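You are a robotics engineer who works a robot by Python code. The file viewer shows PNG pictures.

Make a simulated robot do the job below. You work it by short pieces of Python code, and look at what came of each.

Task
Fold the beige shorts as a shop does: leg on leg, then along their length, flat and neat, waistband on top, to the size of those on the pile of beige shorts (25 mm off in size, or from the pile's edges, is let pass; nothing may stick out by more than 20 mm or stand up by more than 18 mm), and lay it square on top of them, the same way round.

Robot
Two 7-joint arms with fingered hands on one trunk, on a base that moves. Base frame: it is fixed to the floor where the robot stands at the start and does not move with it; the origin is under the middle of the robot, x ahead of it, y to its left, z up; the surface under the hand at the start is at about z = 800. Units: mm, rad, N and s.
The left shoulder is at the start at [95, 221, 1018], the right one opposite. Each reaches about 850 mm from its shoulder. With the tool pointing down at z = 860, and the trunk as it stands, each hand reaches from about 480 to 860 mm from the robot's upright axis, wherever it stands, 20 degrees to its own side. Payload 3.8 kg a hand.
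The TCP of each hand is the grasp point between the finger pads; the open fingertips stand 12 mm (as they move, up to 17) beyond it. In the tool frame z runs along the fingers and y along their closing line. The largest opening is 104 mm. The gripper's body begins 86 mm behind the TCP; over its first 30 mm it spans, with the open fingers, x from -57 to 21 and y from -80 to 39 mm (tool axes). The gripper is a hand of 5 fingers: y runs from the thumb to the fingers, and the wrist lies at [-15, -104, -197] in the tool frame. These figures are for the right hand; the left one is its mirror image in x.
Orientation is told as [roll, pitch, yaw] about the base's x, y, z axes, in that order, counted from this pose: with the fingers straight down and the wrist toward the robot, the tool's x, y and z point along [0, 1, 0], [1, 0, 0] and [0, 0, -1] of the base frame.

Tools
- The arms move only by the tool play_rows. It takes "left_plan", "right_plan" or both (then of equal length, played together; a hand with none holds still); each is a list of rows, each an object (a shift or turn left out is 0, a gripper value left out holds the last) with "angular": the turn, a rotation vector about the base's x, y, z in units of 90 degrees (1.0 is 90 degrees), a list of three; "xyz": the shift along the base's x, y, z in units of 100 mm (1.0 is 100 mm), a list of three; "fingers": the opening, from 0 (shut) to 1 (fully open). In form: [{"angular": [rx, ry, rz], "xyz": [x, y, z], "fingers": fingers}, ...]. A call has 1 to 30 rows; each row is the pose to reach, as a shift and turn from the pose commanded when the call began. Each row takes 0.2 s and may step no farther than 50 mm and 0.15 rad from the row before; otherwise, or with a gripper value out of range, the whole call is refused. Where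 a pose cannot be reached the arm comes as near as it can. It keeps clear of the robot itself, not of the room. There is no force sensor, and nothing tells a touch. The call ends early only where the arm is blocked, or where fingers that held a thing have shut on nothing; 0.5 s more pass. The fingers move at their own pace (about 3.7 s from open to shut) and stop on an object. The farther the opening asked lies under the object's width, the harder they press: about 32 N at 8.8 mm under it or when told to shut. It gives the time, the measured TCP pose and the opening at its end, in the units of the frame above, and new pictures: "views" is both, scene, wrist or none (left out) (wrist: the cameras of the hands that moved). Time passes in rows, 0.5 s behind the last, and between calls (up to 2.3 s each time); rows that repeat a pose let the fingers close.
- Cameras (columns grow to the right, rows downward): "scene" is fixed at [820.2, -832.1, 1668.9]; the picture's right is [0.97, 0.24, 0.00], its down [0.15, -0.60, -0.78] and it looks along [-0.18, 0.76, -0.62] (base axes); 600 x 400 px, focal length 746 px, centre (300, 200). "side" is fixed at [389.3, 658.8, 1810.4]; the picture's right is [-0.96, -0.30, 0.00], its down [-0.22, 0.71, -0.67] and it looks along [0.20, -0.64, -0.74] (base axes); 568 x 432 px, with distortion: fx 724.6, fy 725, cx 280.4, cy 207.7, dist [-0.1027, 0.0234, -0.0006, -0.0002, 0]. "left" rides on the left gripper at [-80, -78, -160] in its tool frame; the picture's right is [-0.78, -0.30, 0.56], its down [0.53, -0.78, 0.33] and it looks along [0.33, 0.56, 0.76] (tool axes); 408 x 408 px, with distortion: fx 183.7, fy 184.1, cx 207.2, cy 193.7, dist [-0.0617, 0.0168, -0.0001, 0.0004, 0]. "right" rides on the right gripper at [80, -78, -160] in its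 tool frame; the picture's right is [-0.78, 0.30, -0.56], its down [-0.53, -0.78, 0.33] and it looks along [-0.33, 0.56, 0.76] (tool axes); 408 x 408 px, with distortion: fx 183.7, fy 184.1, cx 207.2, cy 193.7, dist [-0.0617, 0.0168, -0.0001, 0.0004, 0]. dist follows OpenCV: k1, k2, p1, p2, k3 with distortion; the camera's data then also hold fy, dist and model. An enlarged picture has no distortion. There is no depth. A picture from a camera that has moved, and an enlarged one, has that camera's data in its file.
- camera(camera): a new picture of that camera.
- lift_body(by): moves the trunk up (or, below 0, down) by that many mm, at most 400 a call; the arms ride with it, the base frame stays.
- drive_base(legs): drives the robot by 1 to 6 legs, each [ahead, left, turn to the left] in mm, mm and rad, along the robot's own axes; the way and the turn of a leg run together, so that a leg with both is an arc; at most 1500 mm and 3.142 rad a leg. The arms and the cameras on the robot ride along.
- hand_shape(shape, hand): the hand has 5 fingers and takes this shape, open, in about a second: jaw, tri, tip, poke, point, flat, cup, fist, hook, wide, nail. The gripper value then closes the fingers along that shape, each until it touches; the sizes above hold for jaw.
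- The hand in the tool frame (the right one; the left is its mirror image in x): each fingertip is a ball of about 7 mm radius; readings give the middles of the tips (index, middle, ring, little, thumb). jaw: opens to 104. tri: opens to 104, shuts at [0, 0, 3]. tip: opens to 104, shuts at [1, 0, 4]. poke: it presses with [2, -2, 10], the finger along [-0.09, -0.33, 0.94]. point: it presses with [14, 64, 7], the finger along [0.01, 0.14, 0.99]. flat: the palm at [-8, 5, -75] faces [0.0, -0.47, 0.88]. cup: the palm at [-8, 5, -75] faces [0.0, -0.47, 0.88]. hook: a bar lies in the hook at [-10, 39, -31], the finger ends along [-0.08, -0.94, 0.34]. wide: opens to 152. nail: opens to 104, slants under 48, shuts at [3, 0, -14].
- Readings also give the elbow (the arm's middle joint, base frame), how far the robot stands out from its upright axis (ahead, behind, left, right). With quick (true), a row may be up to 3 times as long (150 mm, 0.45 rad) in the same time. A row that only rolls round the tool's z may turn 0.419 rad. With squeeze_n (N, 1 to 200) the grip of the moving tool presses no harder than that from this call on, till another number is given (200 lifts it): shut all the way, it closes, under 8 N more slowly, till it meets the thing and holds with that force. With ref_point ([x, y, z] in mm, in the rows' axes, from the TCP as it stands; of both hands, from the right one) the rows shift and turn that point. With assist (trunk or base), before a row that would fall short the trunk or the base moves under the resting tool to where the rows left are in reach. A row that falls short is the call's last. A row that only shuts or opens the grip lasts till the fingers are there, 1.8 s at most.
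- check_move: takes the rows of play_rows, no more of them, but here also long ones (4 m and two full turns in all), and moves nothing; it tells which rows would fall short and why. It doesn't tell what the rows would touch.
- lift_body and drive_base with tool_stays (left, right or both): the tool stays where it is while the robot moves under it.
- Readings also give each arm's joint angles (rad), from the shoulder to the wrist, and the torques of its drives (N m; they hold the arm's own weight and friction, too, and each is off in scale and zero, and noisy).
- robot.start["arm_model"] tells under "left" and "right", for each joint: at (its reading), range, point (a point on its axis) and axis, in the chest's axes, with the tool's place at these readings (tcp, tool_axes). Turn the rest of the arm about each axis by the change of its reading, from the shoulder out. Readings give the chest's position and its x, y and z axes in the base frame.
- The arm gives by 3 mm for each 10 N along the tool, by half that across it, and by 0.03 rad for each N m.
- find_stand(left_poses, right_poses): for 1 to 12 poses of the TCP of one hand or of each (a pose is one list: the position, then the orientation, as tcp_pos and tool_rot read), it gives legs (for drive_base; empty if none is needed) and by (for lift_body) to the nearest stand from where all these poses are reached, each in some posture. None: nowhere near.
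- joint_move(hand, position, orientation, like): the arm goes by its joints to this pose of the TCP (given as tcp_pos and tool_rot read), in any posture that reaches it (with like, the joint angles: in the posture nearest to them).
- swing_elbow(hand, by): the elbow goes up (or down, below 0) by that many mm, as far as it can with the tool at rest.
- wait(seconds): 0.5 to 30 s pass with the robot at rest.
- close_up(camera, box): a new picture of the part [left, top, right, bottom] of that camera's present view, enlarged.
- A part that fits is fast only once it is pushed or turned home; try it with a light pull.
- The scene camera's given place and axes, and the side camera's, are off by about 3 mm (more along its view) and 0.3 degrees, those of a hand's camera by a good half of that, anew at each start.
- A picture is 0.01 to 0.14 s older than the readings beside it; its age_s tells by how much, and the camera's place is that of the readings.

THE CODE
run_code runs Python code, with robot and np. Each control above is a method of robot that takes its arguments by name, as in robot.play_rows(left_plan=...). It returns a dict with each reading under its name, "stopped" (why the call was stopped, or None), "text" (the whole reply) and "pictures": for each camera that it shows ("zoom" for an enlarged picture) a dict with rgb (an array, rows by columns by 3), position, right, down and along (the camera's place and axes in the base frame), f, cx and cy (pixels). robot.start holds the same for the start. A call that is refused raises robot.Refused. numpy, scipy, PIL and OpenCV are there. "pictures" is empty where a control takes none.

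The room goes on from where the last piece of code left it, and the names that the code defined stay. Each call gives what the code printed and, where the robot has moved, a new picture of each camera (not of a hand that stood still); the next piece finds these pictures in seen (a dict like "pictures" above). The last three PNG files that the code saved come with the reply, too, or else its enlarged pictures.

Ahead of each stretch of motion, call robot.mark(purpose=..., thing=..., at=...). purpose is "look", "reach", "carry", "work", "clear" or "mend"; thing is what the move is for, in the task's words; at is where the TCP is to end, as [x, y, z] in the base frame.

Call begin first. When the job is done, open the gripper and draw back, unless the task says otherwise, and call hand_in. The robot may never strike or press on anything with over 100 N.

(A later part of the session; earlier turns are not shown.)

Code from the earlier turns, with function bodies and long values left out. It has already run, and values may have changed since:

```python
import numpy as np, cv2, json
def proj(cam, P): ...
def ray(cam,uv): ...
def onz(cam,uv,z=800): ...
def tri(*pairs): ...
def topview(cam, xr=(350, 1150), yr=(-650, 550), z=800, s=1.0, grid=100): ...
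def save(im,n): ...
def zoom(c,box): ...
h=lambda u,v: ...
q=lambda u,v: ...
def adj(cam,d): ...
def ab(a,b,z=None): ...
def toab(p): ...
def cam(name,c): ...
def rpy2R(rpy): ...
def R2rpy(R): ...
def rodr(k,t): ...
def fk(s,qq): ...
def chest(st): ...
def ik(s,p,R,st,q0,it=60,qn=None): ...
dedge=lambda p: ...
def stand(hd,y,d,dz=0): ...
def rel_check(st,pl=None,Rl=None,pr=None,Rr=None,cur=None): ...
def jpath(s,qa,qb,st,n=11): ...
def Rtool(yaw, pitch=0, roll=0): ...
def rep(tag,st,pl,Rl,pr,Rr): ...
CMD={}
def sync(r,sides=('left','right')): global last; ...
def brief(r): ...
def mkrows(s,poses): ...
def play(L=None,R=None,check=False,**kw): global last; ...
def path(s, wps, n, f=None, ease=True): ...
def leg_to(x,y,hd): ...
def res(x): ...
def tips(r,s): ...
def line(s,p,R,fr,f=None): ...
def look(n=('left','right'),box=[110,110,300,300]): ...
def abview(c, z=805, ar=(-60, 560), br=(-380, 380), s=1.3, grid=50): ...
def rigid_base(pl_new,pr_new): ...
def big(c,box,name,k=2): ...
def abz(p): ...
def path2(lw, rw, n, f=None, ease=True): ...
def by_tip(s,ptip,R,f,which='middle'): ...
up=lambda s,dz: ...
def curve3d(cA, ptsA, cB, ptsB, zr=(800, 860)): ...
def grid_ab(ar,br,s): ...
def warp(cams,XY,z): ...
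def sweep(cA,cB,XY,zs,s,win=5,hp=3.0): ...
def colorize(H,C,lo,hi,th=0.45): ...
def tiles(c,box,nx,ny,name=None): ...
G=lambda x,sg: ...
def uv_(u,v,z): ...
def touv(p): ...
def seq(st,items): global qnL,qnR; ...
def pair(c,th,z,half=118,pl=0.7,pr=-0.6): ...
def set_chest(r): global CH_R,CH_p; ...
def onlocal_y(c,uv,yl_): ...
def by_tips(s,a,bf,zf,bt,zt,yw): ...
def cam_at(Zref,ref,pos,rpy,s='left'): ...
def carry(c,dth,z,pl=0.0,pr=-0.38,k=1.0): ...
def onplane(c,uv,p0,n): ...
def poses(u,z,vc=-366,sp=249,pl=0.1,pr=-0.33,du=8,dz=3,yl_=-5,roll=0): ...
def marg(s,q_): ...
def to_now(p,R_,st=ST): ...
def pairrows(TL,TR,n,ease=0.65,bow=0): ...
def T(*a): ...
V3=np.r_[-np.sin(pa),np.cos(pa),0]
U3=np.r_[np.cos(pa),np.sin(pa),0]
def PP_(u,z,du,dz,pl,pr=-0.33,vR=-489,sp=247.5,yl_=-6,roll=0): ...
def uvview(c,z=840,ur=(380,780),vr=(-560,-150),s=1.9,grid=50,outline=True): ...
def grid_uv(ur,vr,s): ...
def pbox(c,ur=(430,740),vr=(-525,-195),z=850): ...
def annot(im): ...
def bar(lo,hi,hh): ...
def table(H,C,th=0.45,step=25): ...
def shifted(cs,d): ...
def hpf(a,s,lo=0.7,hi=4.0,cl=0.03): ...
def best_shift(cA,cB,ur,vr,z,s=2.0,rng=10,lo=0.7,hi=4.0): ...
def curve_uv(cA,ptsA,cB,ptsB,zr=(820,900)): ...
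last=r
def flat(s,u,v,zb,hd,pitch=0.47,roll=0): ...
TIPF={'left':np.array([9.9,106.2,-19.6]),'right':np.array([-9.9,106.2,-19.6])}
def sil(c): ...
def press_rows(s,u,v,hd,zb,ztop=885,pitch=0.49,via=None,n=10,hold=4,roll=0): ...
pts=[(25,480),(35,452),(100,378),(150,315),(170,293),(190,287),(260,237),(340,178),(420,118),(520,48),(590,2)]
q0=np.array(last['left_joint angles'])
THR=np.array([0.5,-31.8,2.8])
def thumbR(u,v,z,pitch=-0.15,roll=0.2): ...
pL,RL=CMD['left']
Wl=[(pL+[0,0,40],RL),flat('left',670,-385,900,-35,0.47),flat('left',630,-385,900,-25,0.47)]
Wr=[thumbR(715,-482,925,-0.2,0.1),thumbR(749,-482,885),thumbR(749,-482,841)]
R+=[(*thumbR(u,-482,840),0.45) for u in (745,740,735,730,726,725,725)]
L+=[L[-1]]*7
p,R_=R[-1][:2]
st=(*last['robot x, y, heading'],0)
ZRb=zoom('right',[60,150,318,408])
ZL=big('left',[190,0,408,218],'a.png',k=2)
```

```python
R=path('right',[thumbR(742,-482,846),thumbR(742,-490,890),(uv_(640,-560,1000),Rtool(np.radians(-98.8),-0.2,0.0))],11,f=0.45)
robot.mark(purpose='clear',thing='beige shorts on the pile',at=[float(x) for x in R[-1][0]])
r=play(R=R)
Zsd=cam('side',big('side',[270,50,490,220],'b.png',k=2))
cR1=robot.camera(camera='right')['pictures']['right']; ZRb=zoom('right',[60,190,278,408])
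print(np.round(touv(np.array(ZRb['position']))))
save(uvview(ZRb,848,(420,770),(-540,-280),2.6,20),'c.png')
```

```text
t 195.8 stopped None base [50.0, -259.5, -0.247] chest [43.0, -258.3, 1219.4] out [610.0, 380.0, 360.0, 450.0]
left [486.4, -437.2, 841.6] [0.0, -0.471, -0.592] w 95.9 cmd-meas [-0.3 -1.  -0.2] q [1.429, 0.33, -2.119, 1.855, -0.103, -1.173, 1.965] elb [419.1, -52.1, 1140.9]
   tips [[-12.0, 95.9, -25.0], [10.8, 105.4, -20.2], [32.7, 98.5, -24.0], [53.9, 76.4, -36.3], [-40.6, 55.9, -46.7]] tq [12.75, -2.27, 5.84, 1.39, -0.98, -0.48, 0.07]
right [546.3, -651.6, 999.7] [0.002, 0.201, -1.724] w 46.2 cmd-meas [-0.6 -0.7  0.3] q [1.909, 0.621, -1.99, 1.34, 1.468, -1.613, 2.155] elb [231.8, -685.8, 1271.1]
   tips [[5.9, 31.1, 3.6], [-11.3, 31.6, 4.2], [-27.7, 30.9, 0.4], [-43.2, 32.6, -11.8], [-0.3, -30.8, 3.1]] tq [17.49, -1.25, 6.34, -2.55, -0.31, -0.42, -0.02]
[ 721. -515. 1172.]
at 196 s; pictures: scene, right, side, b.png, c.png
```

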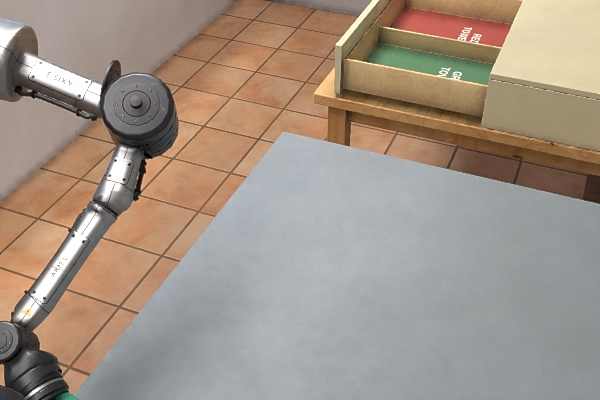

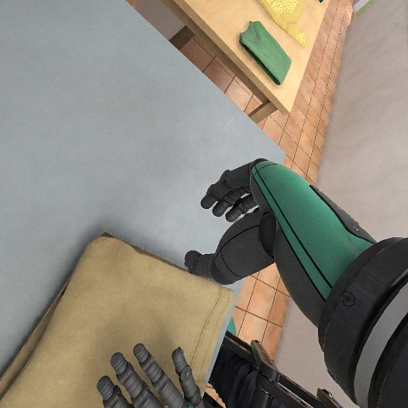

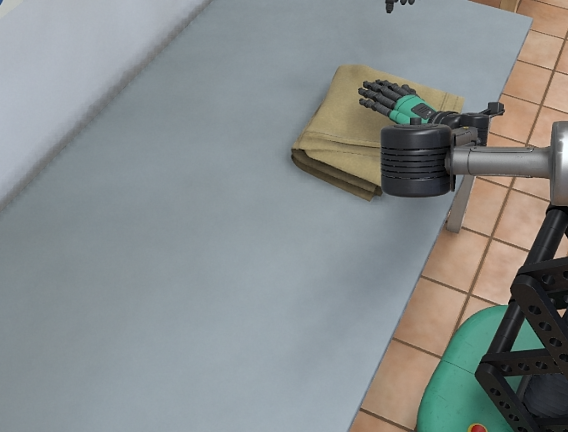

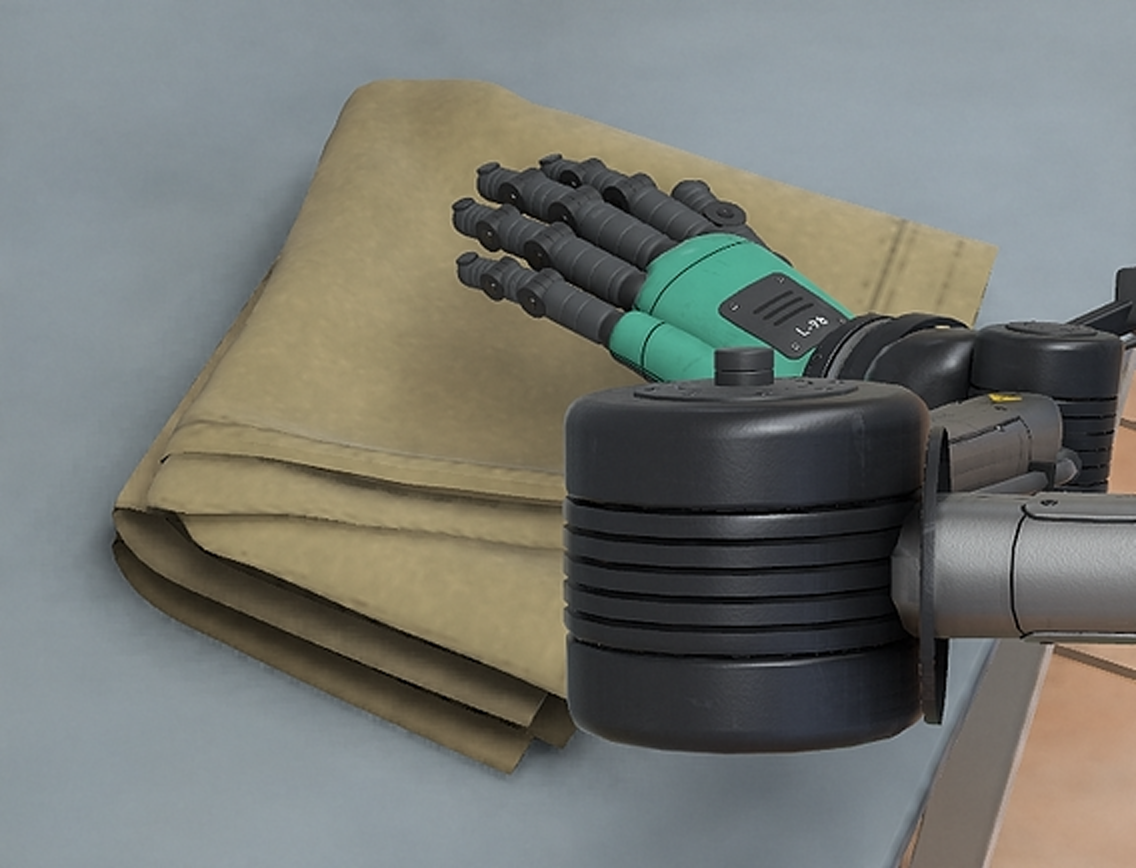

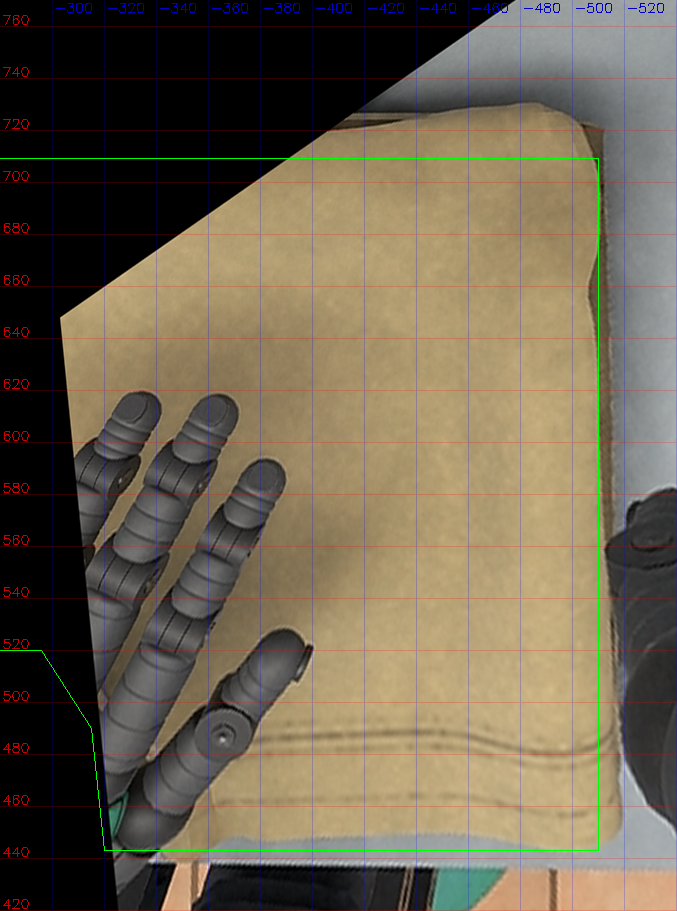

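```python
set_chest(last)
L1=path('left',[flat('left',648,-455,897,-14,0.47),flat('left',652,-486,880,-8,0.47),flat('left',652,-486,856,-8,0.47)],10,f=1.0)
L1+=[(*flat('left',u,-486,z,-8,0.47),1.0) for u,z in [(652,849),(652,844),(651,842),(648,841),(645,841),(642,840),(642,838),(642,836),(642,836),(642,836),(642,836)]]
t=play(L=L1,check=True)
p,R_=L1[-1][:2]
print([np.round(touv(p+R_@np.array(x))) for x in [[-11.8,96.4,-24.7],[9.9,106.2,-19.6],[32.5,98.7,-24.0],[55.2,74.6,-35.8],[-41.4,56.7,-46.8],[15,-104,-197],[-80,-78,-160]]])
t=robot.check_move(left_plan=mkrows('left',[(*flat('left',738,-483,880,-12,0.47),1.0),(*flat('left',736,-483,836,-12,0.47),1.0)]))['text']; print(t)
```

```text
every row is in reach
left fingertips at the last pose, as now bent (base frame): [[542.0, -597.0, 843.0], [559.0, -578.0, 843.0], [557.0, -554.0, 843.0], [539.0, -527.0, 845.0], [490.0, -610.0, 845.0]]
[array([ 628., -506.,  843.]), array([ 642., -486.,  843.]), array([ 637., -462.,  844.]), array([ 613., -436.,  843.]), array([ 579., -529.,  845.]), array([ 378., -444.,  906.]), array([ 404., -543.,  885.])]
every row is in reach
left fingertips at the last pose, as now bent (base frame): [[634.0, -607.0, 843.0], [653.0, -589.0, 843.0], [652.0, -566.0, 843.0], [636.0, -537.0, 845.0], [581.0, -617.0, 845.0]]
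at 196 s; pictures: scene, side
```

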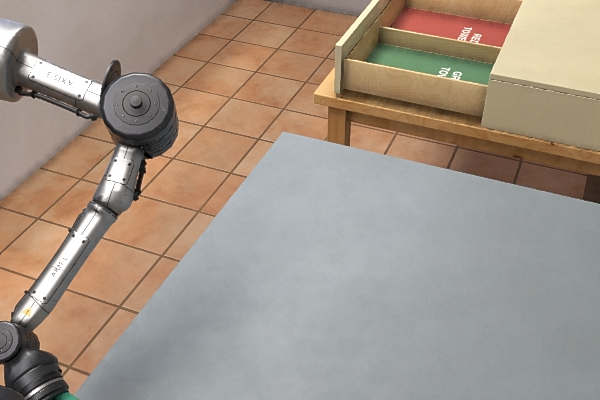

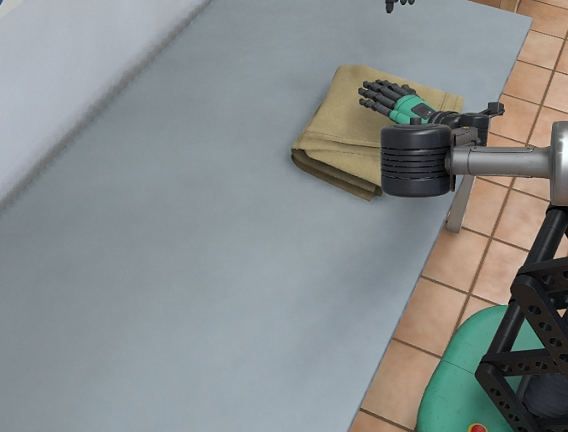

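```python
robot.mark(purpose='work',thing='beige shorts: press the centre fold flat and square',at=[float(x) for x in L1[-1][0]])
r=play(L=L1)
print([np.round(touv(t),1) for t in tips(last,'left')])
Zsd=cam('side',big('side',[270,50,490,220],'b.png',k=2))
ZRb=zoom('right',[60,190,278,408])
save(uvview(ZRb,848,(420,770),(-540,-280),2.6,20),'c.png')
```

```text
t 200.5 stopped None base [50.0, -259.5, -0.247] chest [42.5, -258.2, 1220.8] out [610.0, 380.0, 310.0, 450.0]
left [474.4, -564.1, 779.0] [-0.003, -0.475, -0.295] w 95.9 cmd-meas [-0.3  0.1 -1.6] q [0.812, -0.201, -1.602, 1.045, -0.4, -1.234, 1.703] elb [296.1, -182.9, 1011.1]
   tips [[-12.0, 95.9, -25.0], [11.6, 106.0, -19.2], [32.7, 98.5, -24.0], [54.2, 75.9, -36.7], [-40.6, 55.9, -46.7]] tq [8.15, -6.79, 2.42, 3.34, -0.05, -0.17, 0.13]
right [546.2, -651.3, 999.7] [0.002, 0.201, -1.724] w 46.2 cmd-meas [-0.5 -1.   0.3] q [1.904, 0.62, -1.991, 1.337, 1.468, -1.609, 2.155] elb [232.0, -685.9, 1272.0]
   tips [[5.9, 31.1, 3.6], [-11.3, 31.6, 4.2], [-27.7, 30.9, 0.4], [-43.2, 32.6, -11.8], [-0.3, -30.8, 3.1]] tq [18.07, -0.94, 6.31, -2.28, -0.37, -0.4, 0.02]
[array([ 627.4, -506. ,  845.1]), array([ 642.3, -484.3,  844.5]), array([ 636.4, -462.1,  845.3]), array([ 613.8, -437.2,  846.2]), array([ 578.4, -527.9,  846.2])]
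at 201 s; pictures: scene, left, side, b.png, c.png
```

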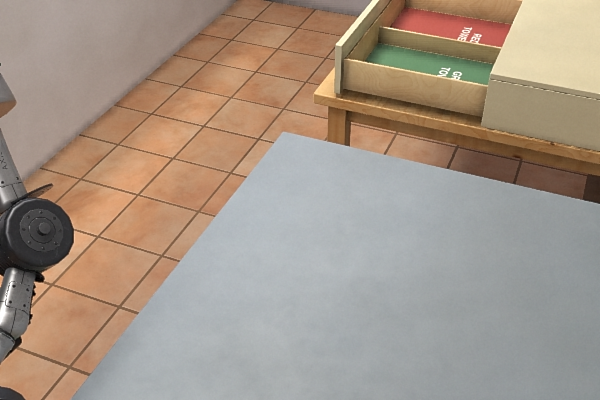

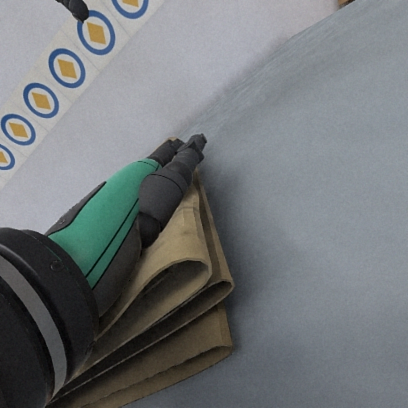

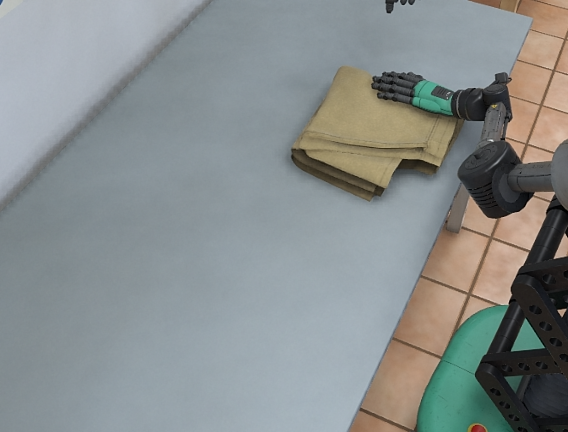

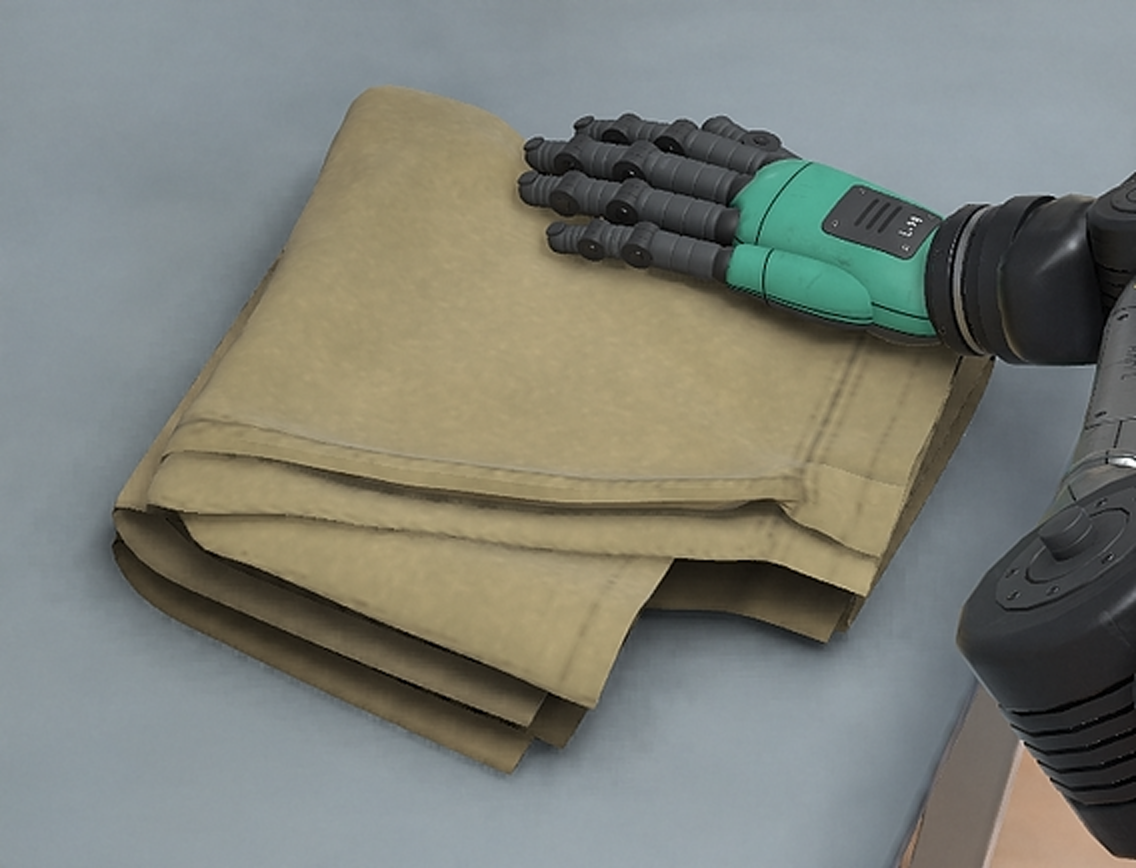

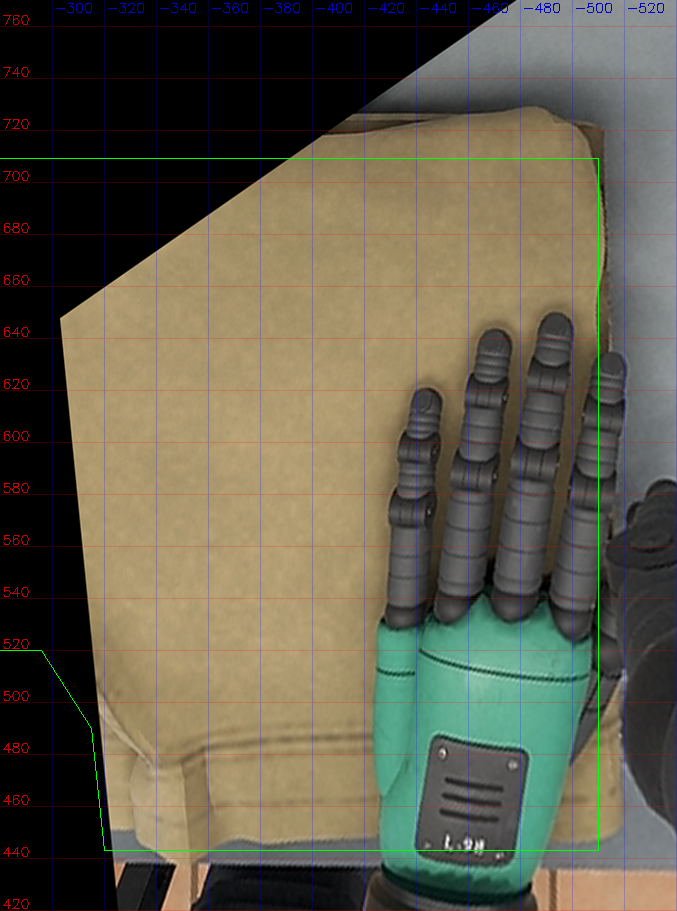

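```python
pL,RL=CMD['left']
L2=path('left',[(pL+[0,0,40],RL),flat('left',700,-481,888,-10,0.47),flat('left',742,-478,878,-12,0.47),flat('left',742,-478,860,-12,0.47)],14,f=1.0)
L2+=[(*flat('left',u,-478,z,-12,0.47),1.0) for u,z in [(740,853),(738,846),(737,841),(736,838),(736,836),(736,836),(736,836),(736,836)]]
robot.mark(purpose='work',thing='beige shorts: press the far right corner flat',at=[float(x) for x in L2[-1][0]])
r=play(L=L2)
print([np.round(touv(t),1) for t in tips(last,'left')])
Zsd=cam('side',big('side',[270,50,490,220],'b.png',k=2))
ZRb=zoom('right',[60,190,278,408])
save(uvview(ZRb,848,(420,770),(-540,-280),2.6,20),'c.png')
```

```text
t 205.4 stopped None base [50.1, -259.5, -0.247] chest [42.6, -258.3, 1220.5] out [670.0, 380.0, 310.0, 450.0]
left [569.5, -564.9, 778.6] [-0.002, -0.469, -0.367] w 95.9 cmd-meas [-0.   0.2 -1.2] q [0.906, -0.223, -1.503, 0.777, -0.367, -0.902, 1.649] elb [313.2, -195.0, 1032.1]
   tips [[-12.0, 95.9, -25.0], [11.6, 106.0, -19.2], [31.4, 97.5, -23.7], [54.6, 76.6, -34.9], [-41.2, 56.4, -46.9]] tq [10.53, -6.4, 2.04, 3.18, -0.3, 0.05, 0.1]
right [546.2, -651.4, 999.6] [0.002, 0.201, -1.724] w 46.2 cmd-meas [-0.5 -0.9  0.4] q [1.906, 0.62, -1.991, 1.337, 1.468, -1.609, 2.155] elb [232.0, -685.9, 1272.0]
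   tips [[5.9, 31.1, 3.6], [-11.3, 31.6, 4.2], [-27.7, 30.9, 0.4], [-43.2, 32.6, -11.8], [-0.3, -30.8, 3.1]] tq [18.24, -0.71, 6.31, -2.24, -0.37, -0.37, 0.02]
[array([ 720.1, -497.3,  844.3]), array([ 736.5, -476.7,  843.6]), array([ 731.2, -455.3,  843.8]), array([ 713. , -427.6,  844.3]), array([ 669.8, -516.3,  846. ])]
at 206 s; pictures: scene, left, side, b.png, c.png
```

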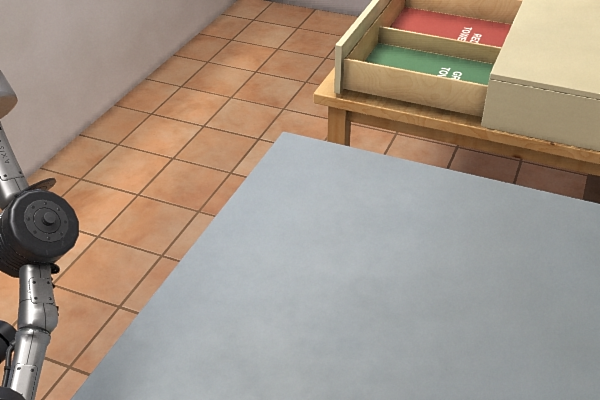

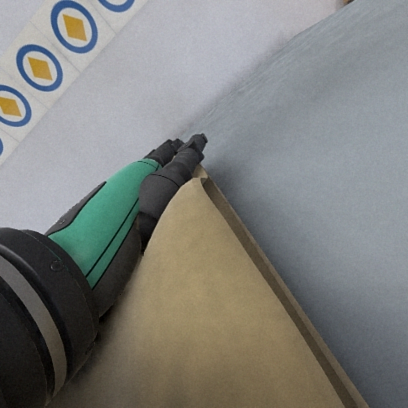

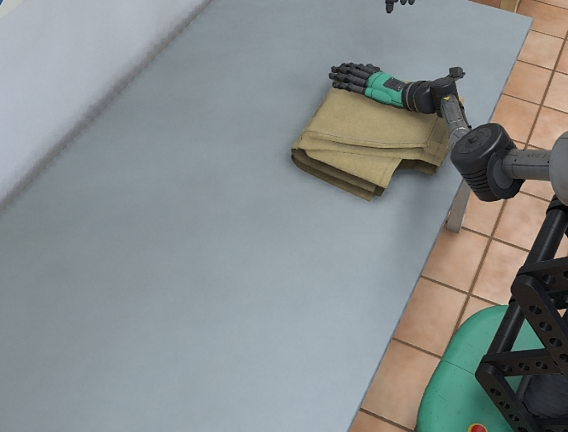

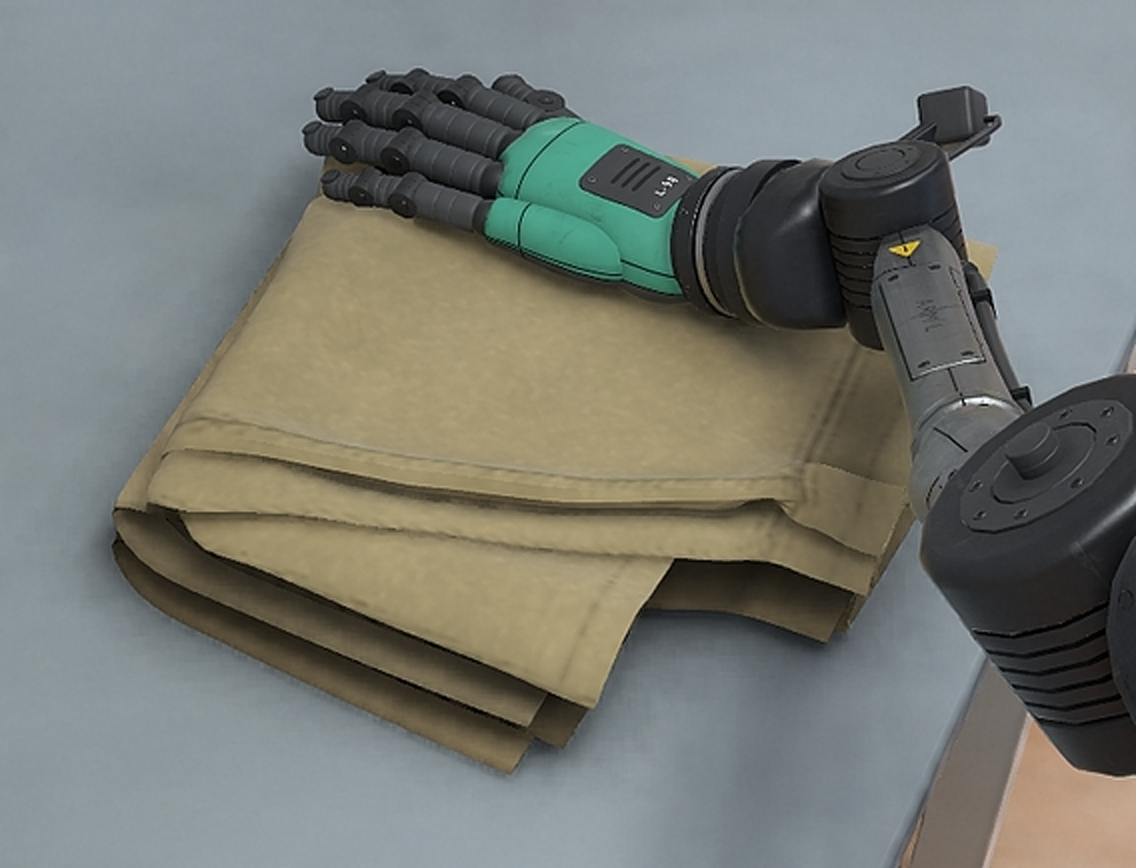

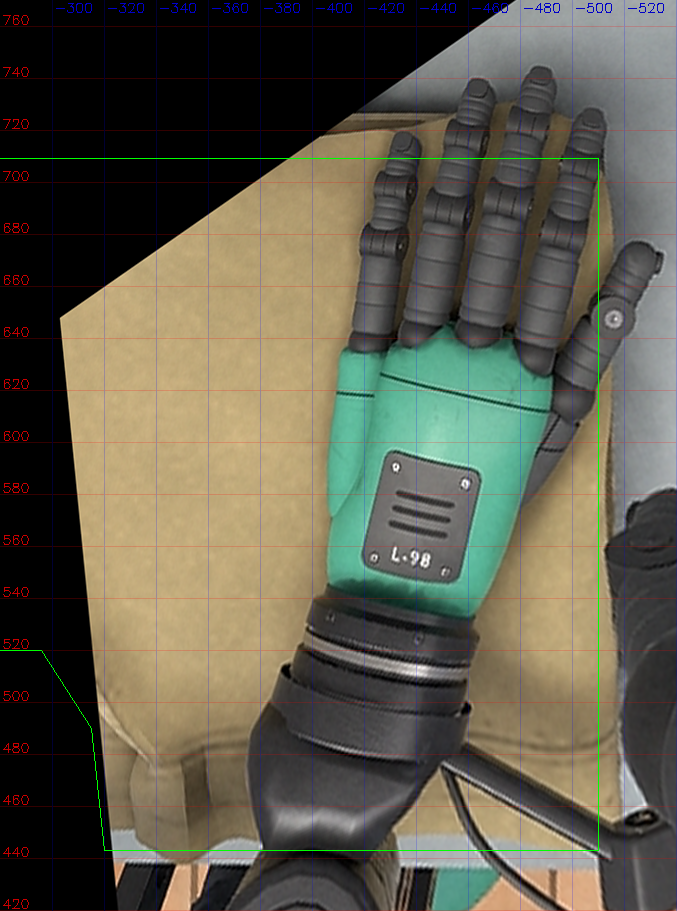

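```python
set_chest(last)
pL,RL=CMD['left']
L=path('left',[(pL+[0,0,42],RL),flat('left',680,-330,905,-15,0.47),flat('left',625,-170,885,-15,0.47),flat('left',610,-95,835,-15,0.47)],22,f=1.0)
t=play(L=L,check=True)
for p,R_,f in L[::3]+L[-1:]:
    print('tip',np.round(touv(p+R_@TIPF['left'])),'thumb',np.round(touv(p+R_@np.array([-41.4,56.7,-46.8]))),'wrist',np.round(touv(p+R_@np.array([15,-104,-197]))),'cam',np.round(touv(p+R_@np.array([-80,-78,-160]))))
p,R_=L[-1][:2]
ax=R_@np.array([0.33,0.56,0.76]); c=p+R_@np.array([-80,-78,-160]); rt=R_@np.array([-0.78,-0.30,0.56]); dn=R_@np.array([0.53,-0.78,0.33])
for P in [(443,-320),(443,-515),(712,-230),(728,-500),(520,-205),(600,-280)]:
    d=uv_(*P,855)-c; print(P,np.round([207+184*d@rt/(d@ax),194+184*d@dn/(d@ax)]))
```

```text
every row is in reach
left fingertips at the last pose, as now bent (base frame): [[569.0, -203.0, 842.0], [588.0, -186.0, 841.0], [588.0, -163.0, 842.0], [575.0, -133.0, 843.0], [515.0, -211.0, 844.0]]
tip [ 736. -478.  854.] thumb [ 670. -516.  856.] wrist [ 475. -417.  917.] cam [ 494. -519.  896.]
tip [ 735. -476.  889.] thumb [ 670. -515.  891.] wrist [ 475. -416.  952.] cam [ 494. -517.  931.]
tip [ 717. -428.  905.] thumb [ 650. -465.  906.] wrist [ 457. -361.  968.] cam [ 474. -463.  946.]
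tip [ 682. -336.  912.] thumb [ 614. -370.  914.] wrist [ 425. -261.  975.] cam [ 439. -363.  954.]
tip [ 651. -252.  907.] thumb [ 583. -287.  909.] wrist [ 393. -178.  970.] cam [ 407. -280.  948.]
tip [ 626. -177.  894.] thumb [ 559. -212.  895.] wrist [ 369. -102.  956.] cam [ 383. -204.  935.]
tip [ 615. -124.  867.] thumb [ 547. -159.  869.] wrist [358. -50. 930.] cam [ 372. -152.  909.]
tip [610. -95. 842.] thumb [ 542. -130.  844.] wrist [353. -21. 905.] cam [ 367. -123.  884.]
tip [610. -95. 842.] thumb [ 542. -130.  844.] wrist [353. -21. 905.] cam [ 367. -123.  884.]
(443, -320) [ 658. -227.]
(443, -515) [1519. -991.]
(712, -230) [221.  84.]
(728, -500) [344. -32.]
(520, -205) [268.  71.]
(600, -280) [284.  38.]
at 206 s; pictures: scene, side
```

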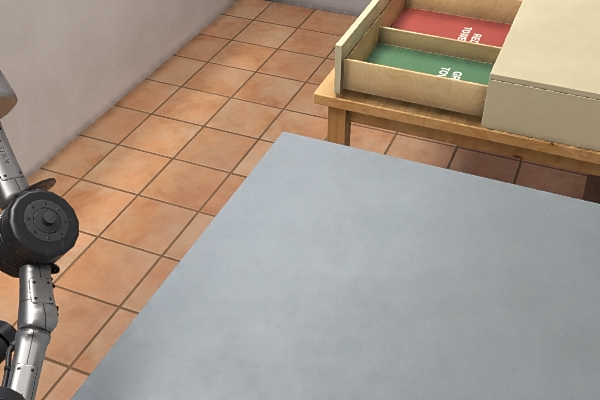

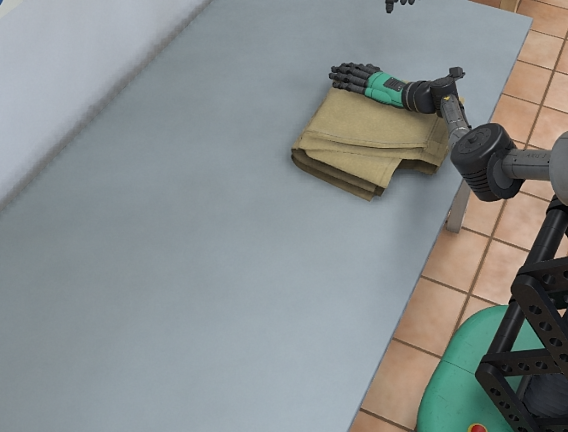

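```python
L=path('left',[(pL+[0,0,42],RL),flat('left',680,-330,905,-20,0.47),flat('left',610,-185,885,-30,0.47),flat('left',575,-130,838,-35,0.47)],21,f=1.0)
t=play(L=L,check=True)
if t.startswith('every row'):
    robot.mark(purpose='clear',thing='beige shorts on the pile',at=[float(x) for x in L[-1][0]])
    r=play(L=L)
    Zsd=cam('side',big('side',[270,50,490,220],'b.png',k=2))
    ZRb=zoom('right',[60,190,278,408])
    save(uvview(ZRb,848,(420,770),(-540,-280),2.6,20),'c.png')
    ZL=big('left',[150,0,350,200],'a.png',k=2)
```

```text
every row is in reach
left fingertips at the last pose, as now bent (base frame): [[525.0, -225.0, 845.0], [548.0, -216.0, 844.0], [556.0, -194.0, 845.0], [555.0, -161.0, 846.0], [472.0, -214.0, 847.0]]
t 210.8 stopped None base [50.0, -259.5, -0.247] chest [42.8, -258.4, 1220.6] out [610.0, 380.0, 560.0, 450.0]
left [479.9, -165.0, 779.7] [0.0, -0.47, -0.768] w 95.9 cmd-meas [-0.6 -0.  -0.3] q [0.602, 1.293, -1.494, 2.012, -1.122, -0.44, 2.169] elb [256.0, 197.9, 1126.1]
   tips [[-12.0, 95.9, -25.0], [11.2, 106.7, -20.1], [31.4, 97.5, -23.7], [54.6, 76.6, -34.9], [-41.2, 56.4, -46.9]] tq [7.24, 4.92, 4.58, 3.84, -0.29, -0.61, 0.04]
right [546.3, -650.7, 1000.2] [0.002, 0.201, -1.724] w 46.2 cmd-meas [-0.6 -1.6 -0.2] q [1.906, 0.62, -1.991, 1.339, 1.468, -1.611, 2.155] elb [232.0, -685.9, 1272.0]
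   tips [[5.9, 31.1, 3.6], [-11.3, 31.6, 4.2], [-27.7, 30.9, 0.4], [-43.2, 32.6, -11.8], [-0.3, -30.8, 3.1]] tq [18.07, -0.83, 6.32, -2.24, -0.37, -0.35, 0.02]
at 211 s; pictures: scene, left, side, b.png, c.png, a.png
```

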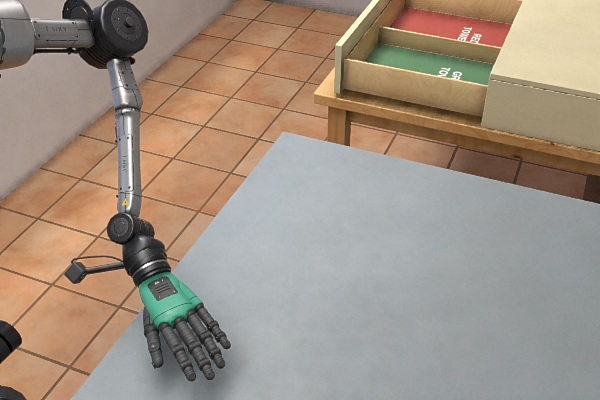

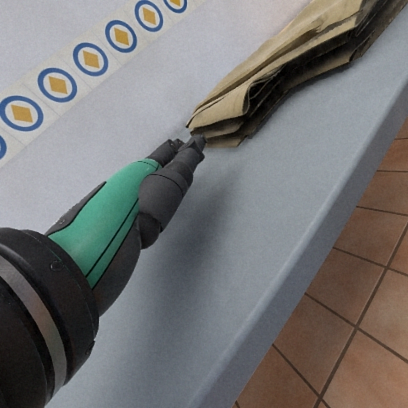

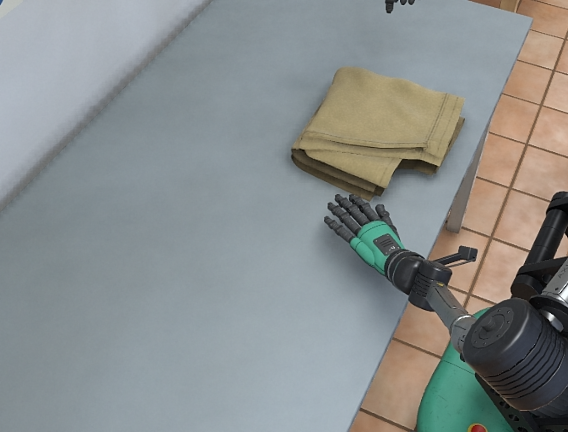

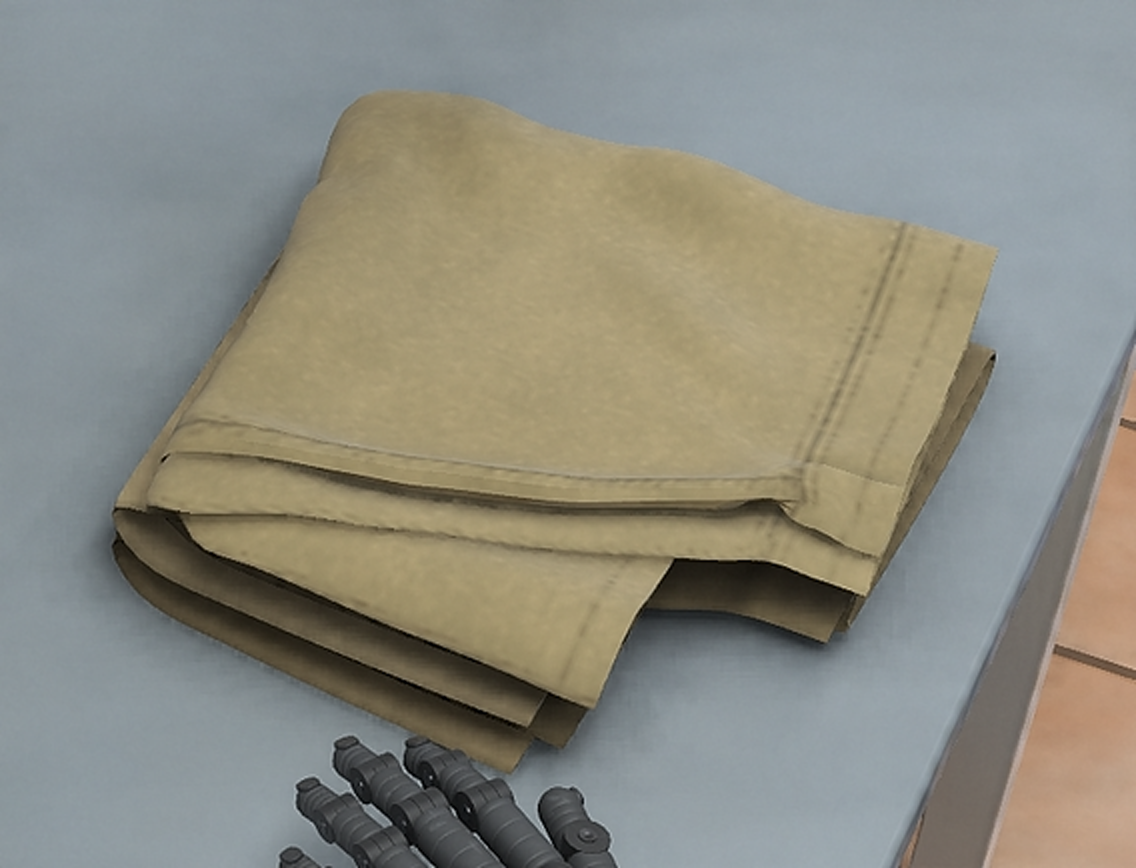

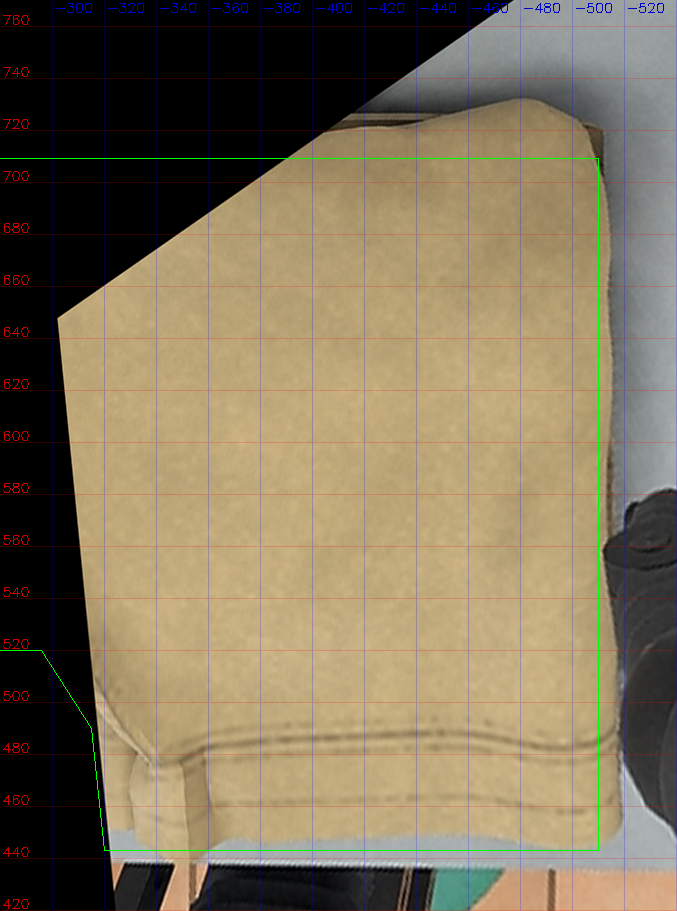

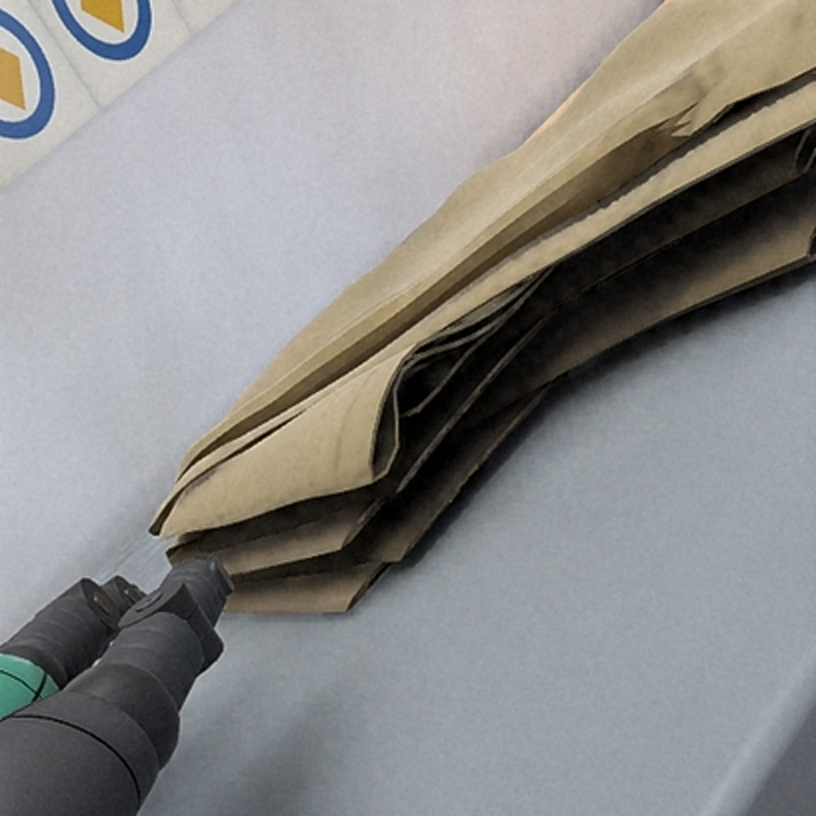

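```python
ZA=zoom('left',[175,40,295,160]); ZB=zoom('left',[260,0,380,120])
cpos=touv(np.array(ZA['position'])); print(cpos)
def pano(cs,br=(-12,-72),er=(-2,-24),k=26):
    bs=np.radians(np.arange(br[0],br[1],-1/k)); es=np.radians(np.arange(er[0],er[1],-1/k)); Ee,Bb=np.meshgrid(es,bs,indexing='ij')
    D=np.cos(Bb)[...,None]*U3+np.sin(Bb)[...,None]*V3+np.tan(Ee)[...,None]*np.array([0,0,1.])
    out=np.zeros(Ee.shape+(3,),np.uint8); ok=np.zeros(Ee.shape,bool)
    for c in cs:
        uv=proj(c,np.array(c['position'])+300*D).astype(np.float32); H_,W_=c['rgb'].shape[:2]
        m=(uv[...,0]>1)&(uv[...,0]<W_-2)&(uv[...,1]>1)&(uv[...,1]<H_-2)&~ok
        out[m]=cv2.remap(np.ascontiguousarray(c['rgb']),uv[...,0],uv[...,1],cv2.INTER_CUBIC)[m]; ok|=m
    return out,bs,es
im,bs,es=pano([ZA,ZB])
def pp_(P):
    d=np.array(P,float)-cpos; return (int((-12-np.degrees(np.arctan2(d[1],d[0])))*26),int((-2-np.degrees(np.arctan2(d[2],np.hypot(d[0],d[1]))))*26))
ov=im.copy()
for z,col in ((850,(0,255,0)),(860,(255,0,0))):
    for cur in ([(695,-260),(695,-330),(700,-400),(708,-450),(705,-490),(650,-498),(560,-498),(450,-500)],):
        cv2.polylines(ov,[np.int32([pp_((*p,z)) for p in cur])],False,col,1)
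        for p in cur: cv2.putText(ov,'%d,%d'%p,pp_((*p,866)),0,0.35,(0,0,0),1) if z==860 else None
rim=[(690,-262),(632,-274),(578,-291),(538,-305),(490,-330),(445,-345)]
for z,col in ((850,(0,200,255)),(860,(255,0,255))): cv2.polylines(ov,[np.int32([pp_((*p,z)) for p in rim])],False,col,1)
save(np.vstack([im,ov]),'a.png')
```

```text
[337.6 -73.4 886.8]
at 211 s; pictures: a.png
```

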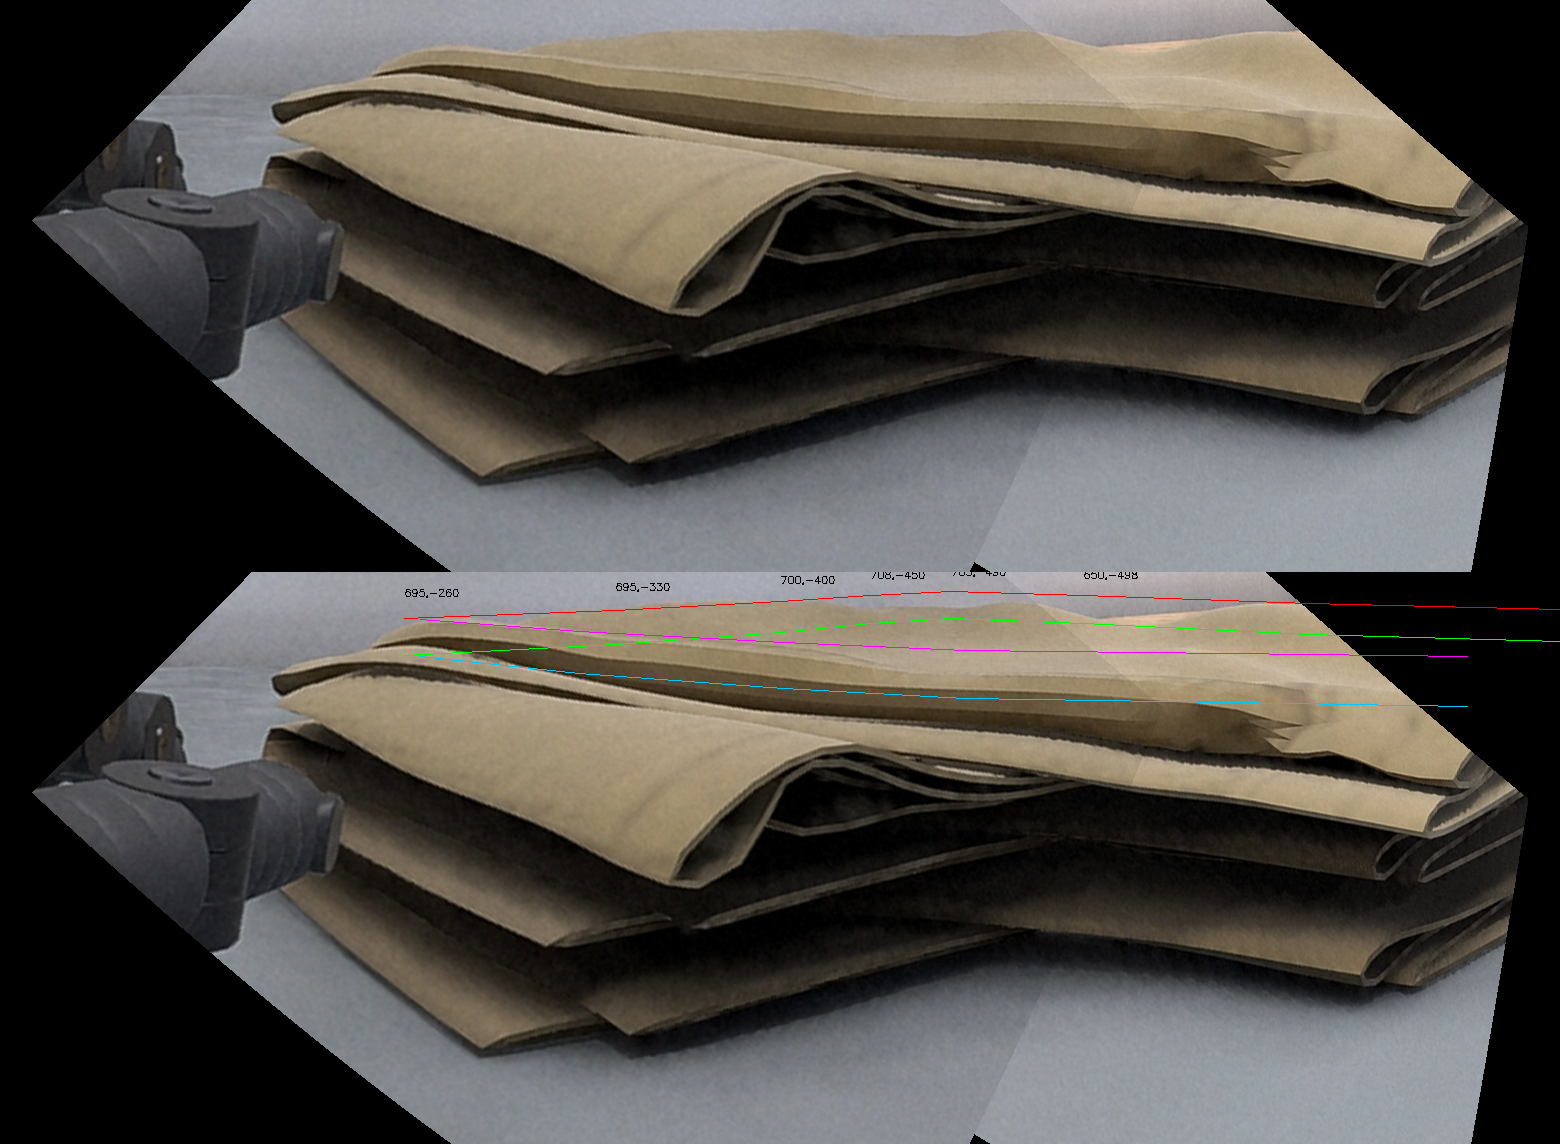

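```python
set_chest(last)
pL,RL=CMD['left']
via=[flat('left',585,-150,880,-38,0.47),flat('left',660,-290,897,-52,0.47)]
LA=press_rows('left',712,-398,-62,832,ztop=880,pitch=0.46,via=via,n=18,hold=8,roll=-0.03)
t=play(L=LA,check=True)
p,R_=LA[-1][:2]
print([np.round(touv(p+R_@np.array(x))) for x in [[-11.8,96.4,-24.7],[9.9,106.2,-19.6],[32.5,98.7,-24.0],[55.2,74.6,-35.8],[-41.4,56.7,-46.8],[15,-104,-197],[-80,-78,-160]]])
for hd,u,v in [(-20,592,-490),(-35,595,-505),(-50,590,-520)]:
    p,R_=flat('left',u,v,834,hd,0.46)
    t=robot.check_move(left_plan=mkrows('left',[(*flat('left',u,v,880,hd,0.46),1.0),(p,R_,1.0)]))['text']; print(hd,t[:100])
    print([np.round(touv(p+R_@np.array(x))) for x in [[-11.8,96.4,-24.7],[9.9,106.2,-19.6],[32.5,98.7,-24.0],[55.2,74.6,-35.8],[-41.4,56.7,-46.8],[15,-104,-197],[-80,-78,-160]]])
```

```text
every row is in reach
left fingertips at the last pose, as now bent (base frame): [[618.0, -499.0, 840.0], [643.0, -502.0, 839.0], [660.0, -486.0, 838.0], [674.0, -456.0, 839.0], [576.0, -465.0, 843.0]]
[array([ 688., -398.,  840.]), array([ 712., -398.,  839.]), array([ 728., -380.,  839.]), array([ 736., -346.,  838.]), array([ 641., -371.,  843.]), array([ 596., -157.,  904.]), array([ 529., -236.,  885.])]
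-20 every row is in reach
left fingertips at the last pose, as now bent (base frame): [[489.0, -589.0, 8
[array([ 574., -507.,  841.]), array([ 592., -490.,  841.]), array([ 592., -466.,  842.]), array([ 574., -435.,  842.]), array([ 521., -519.,  843.]), array([ 343., -394.,  907.]), array([ 348., -497.,  885.])]
-35 every row is in reach
left fingertips at the last pose, as now bent (base frame): [[486.0, -598.0, 8
[array([ 574., -516.,  841.]), array([ 595., -505.,  841.]), array([ 601., -482.,  842.]), array([ 592., -448.,  842.]), array([ 519., -515.,  843.]), array([ 379., -348.,  907.]), array([ 357., -448.,  885.])]
-50 every row is in reach
left fingertips at the last pose, as now bent (base frame): [[478.0, -606.0, 8
[array([ 566., -526.,  841.]), array([ 590., -520.,  841.]), array([ 602., -499.,  842.]), array([ 602., -464.,  842.]), array([ 514., -510.,  843.]), array([ 422., -312.,  907.]), array([ 375., -404.,  885.])]
at 211 s; pictures: scene, side
```

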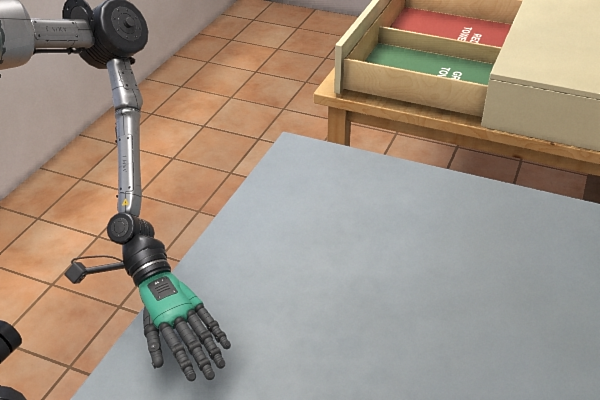

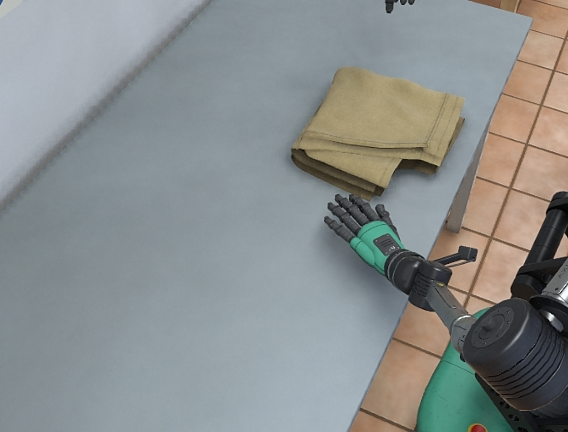

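```python
robot.mark(purpose='work',thing='beige shorts: crease the cross fold flat',at=[float(x) for x in LA[-1][0]])
r=play(L=LA)
print([np.round(touv(t),1) for t in tips(last,'left')])
Zsd=cam('side',big('side',[270,50,490,220],'b.png',k=2))
ZL=big('left',[170,0,408,238],'a.png',k=2)
```

```text
t 217.3 stopped None base [50.1, -259.5, -0.247] chest [42.1, -258.3, 1220.6] out [660.0, 380.0, 380.0, 450.0]
left [604.4, -425.9, 779.7] [-0.03, -0.473, -1.236] w 95.9 cmd-meas [-0.8  0.9 -5.1] q [1.063, 0.417, -1.588, 1.066, -0.375, 0.246, 1.482] elb [383.1, -21.0, 1065.1]
   tips [[-12.0, 95.9, -25.0], [10.5, 106.9, -19.7], [31.4, 97.5, -23.7], [54.6, 76.6, -34.9], [-39.7, 56.4, -47.5]] tq [10.86, -0.11, 1.56, 0.38, -0.28, 0.04, 0.01]
right [545.8, -650.7, 1000.5] [0.002, 0.201, -1.724] w 46.2 cmd-meas [-0.1 -1.6 -0.5] q [1.906, 0.62, -1.991, 1.339, 1.468, -1.611, 2.155] elb [232.0, -685.9, 1272.0]
   tips [[5.9, 31.1, 3.6], [-11.3, 31.6, 4.2], [-27.7, 30.9, 0.4], [-43.2, 32.6, -11.8], [-0.3, -30.8, 3.1]] tq [18.06, -0.72, 6.31, -2.22, -0.37, -0.37, 0.02]
[array([ 687.8, -397.7,  846. ]), array([ 713.4, -398.2,  845.6]), array([ 727.3, -379.6,  844.4]), array([ 737.1, -347.9,  844.2]), array([ 642.5, -370. ,  848.7])]
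at 217 s; pictures: scene, left, side, b.png, a.png
```

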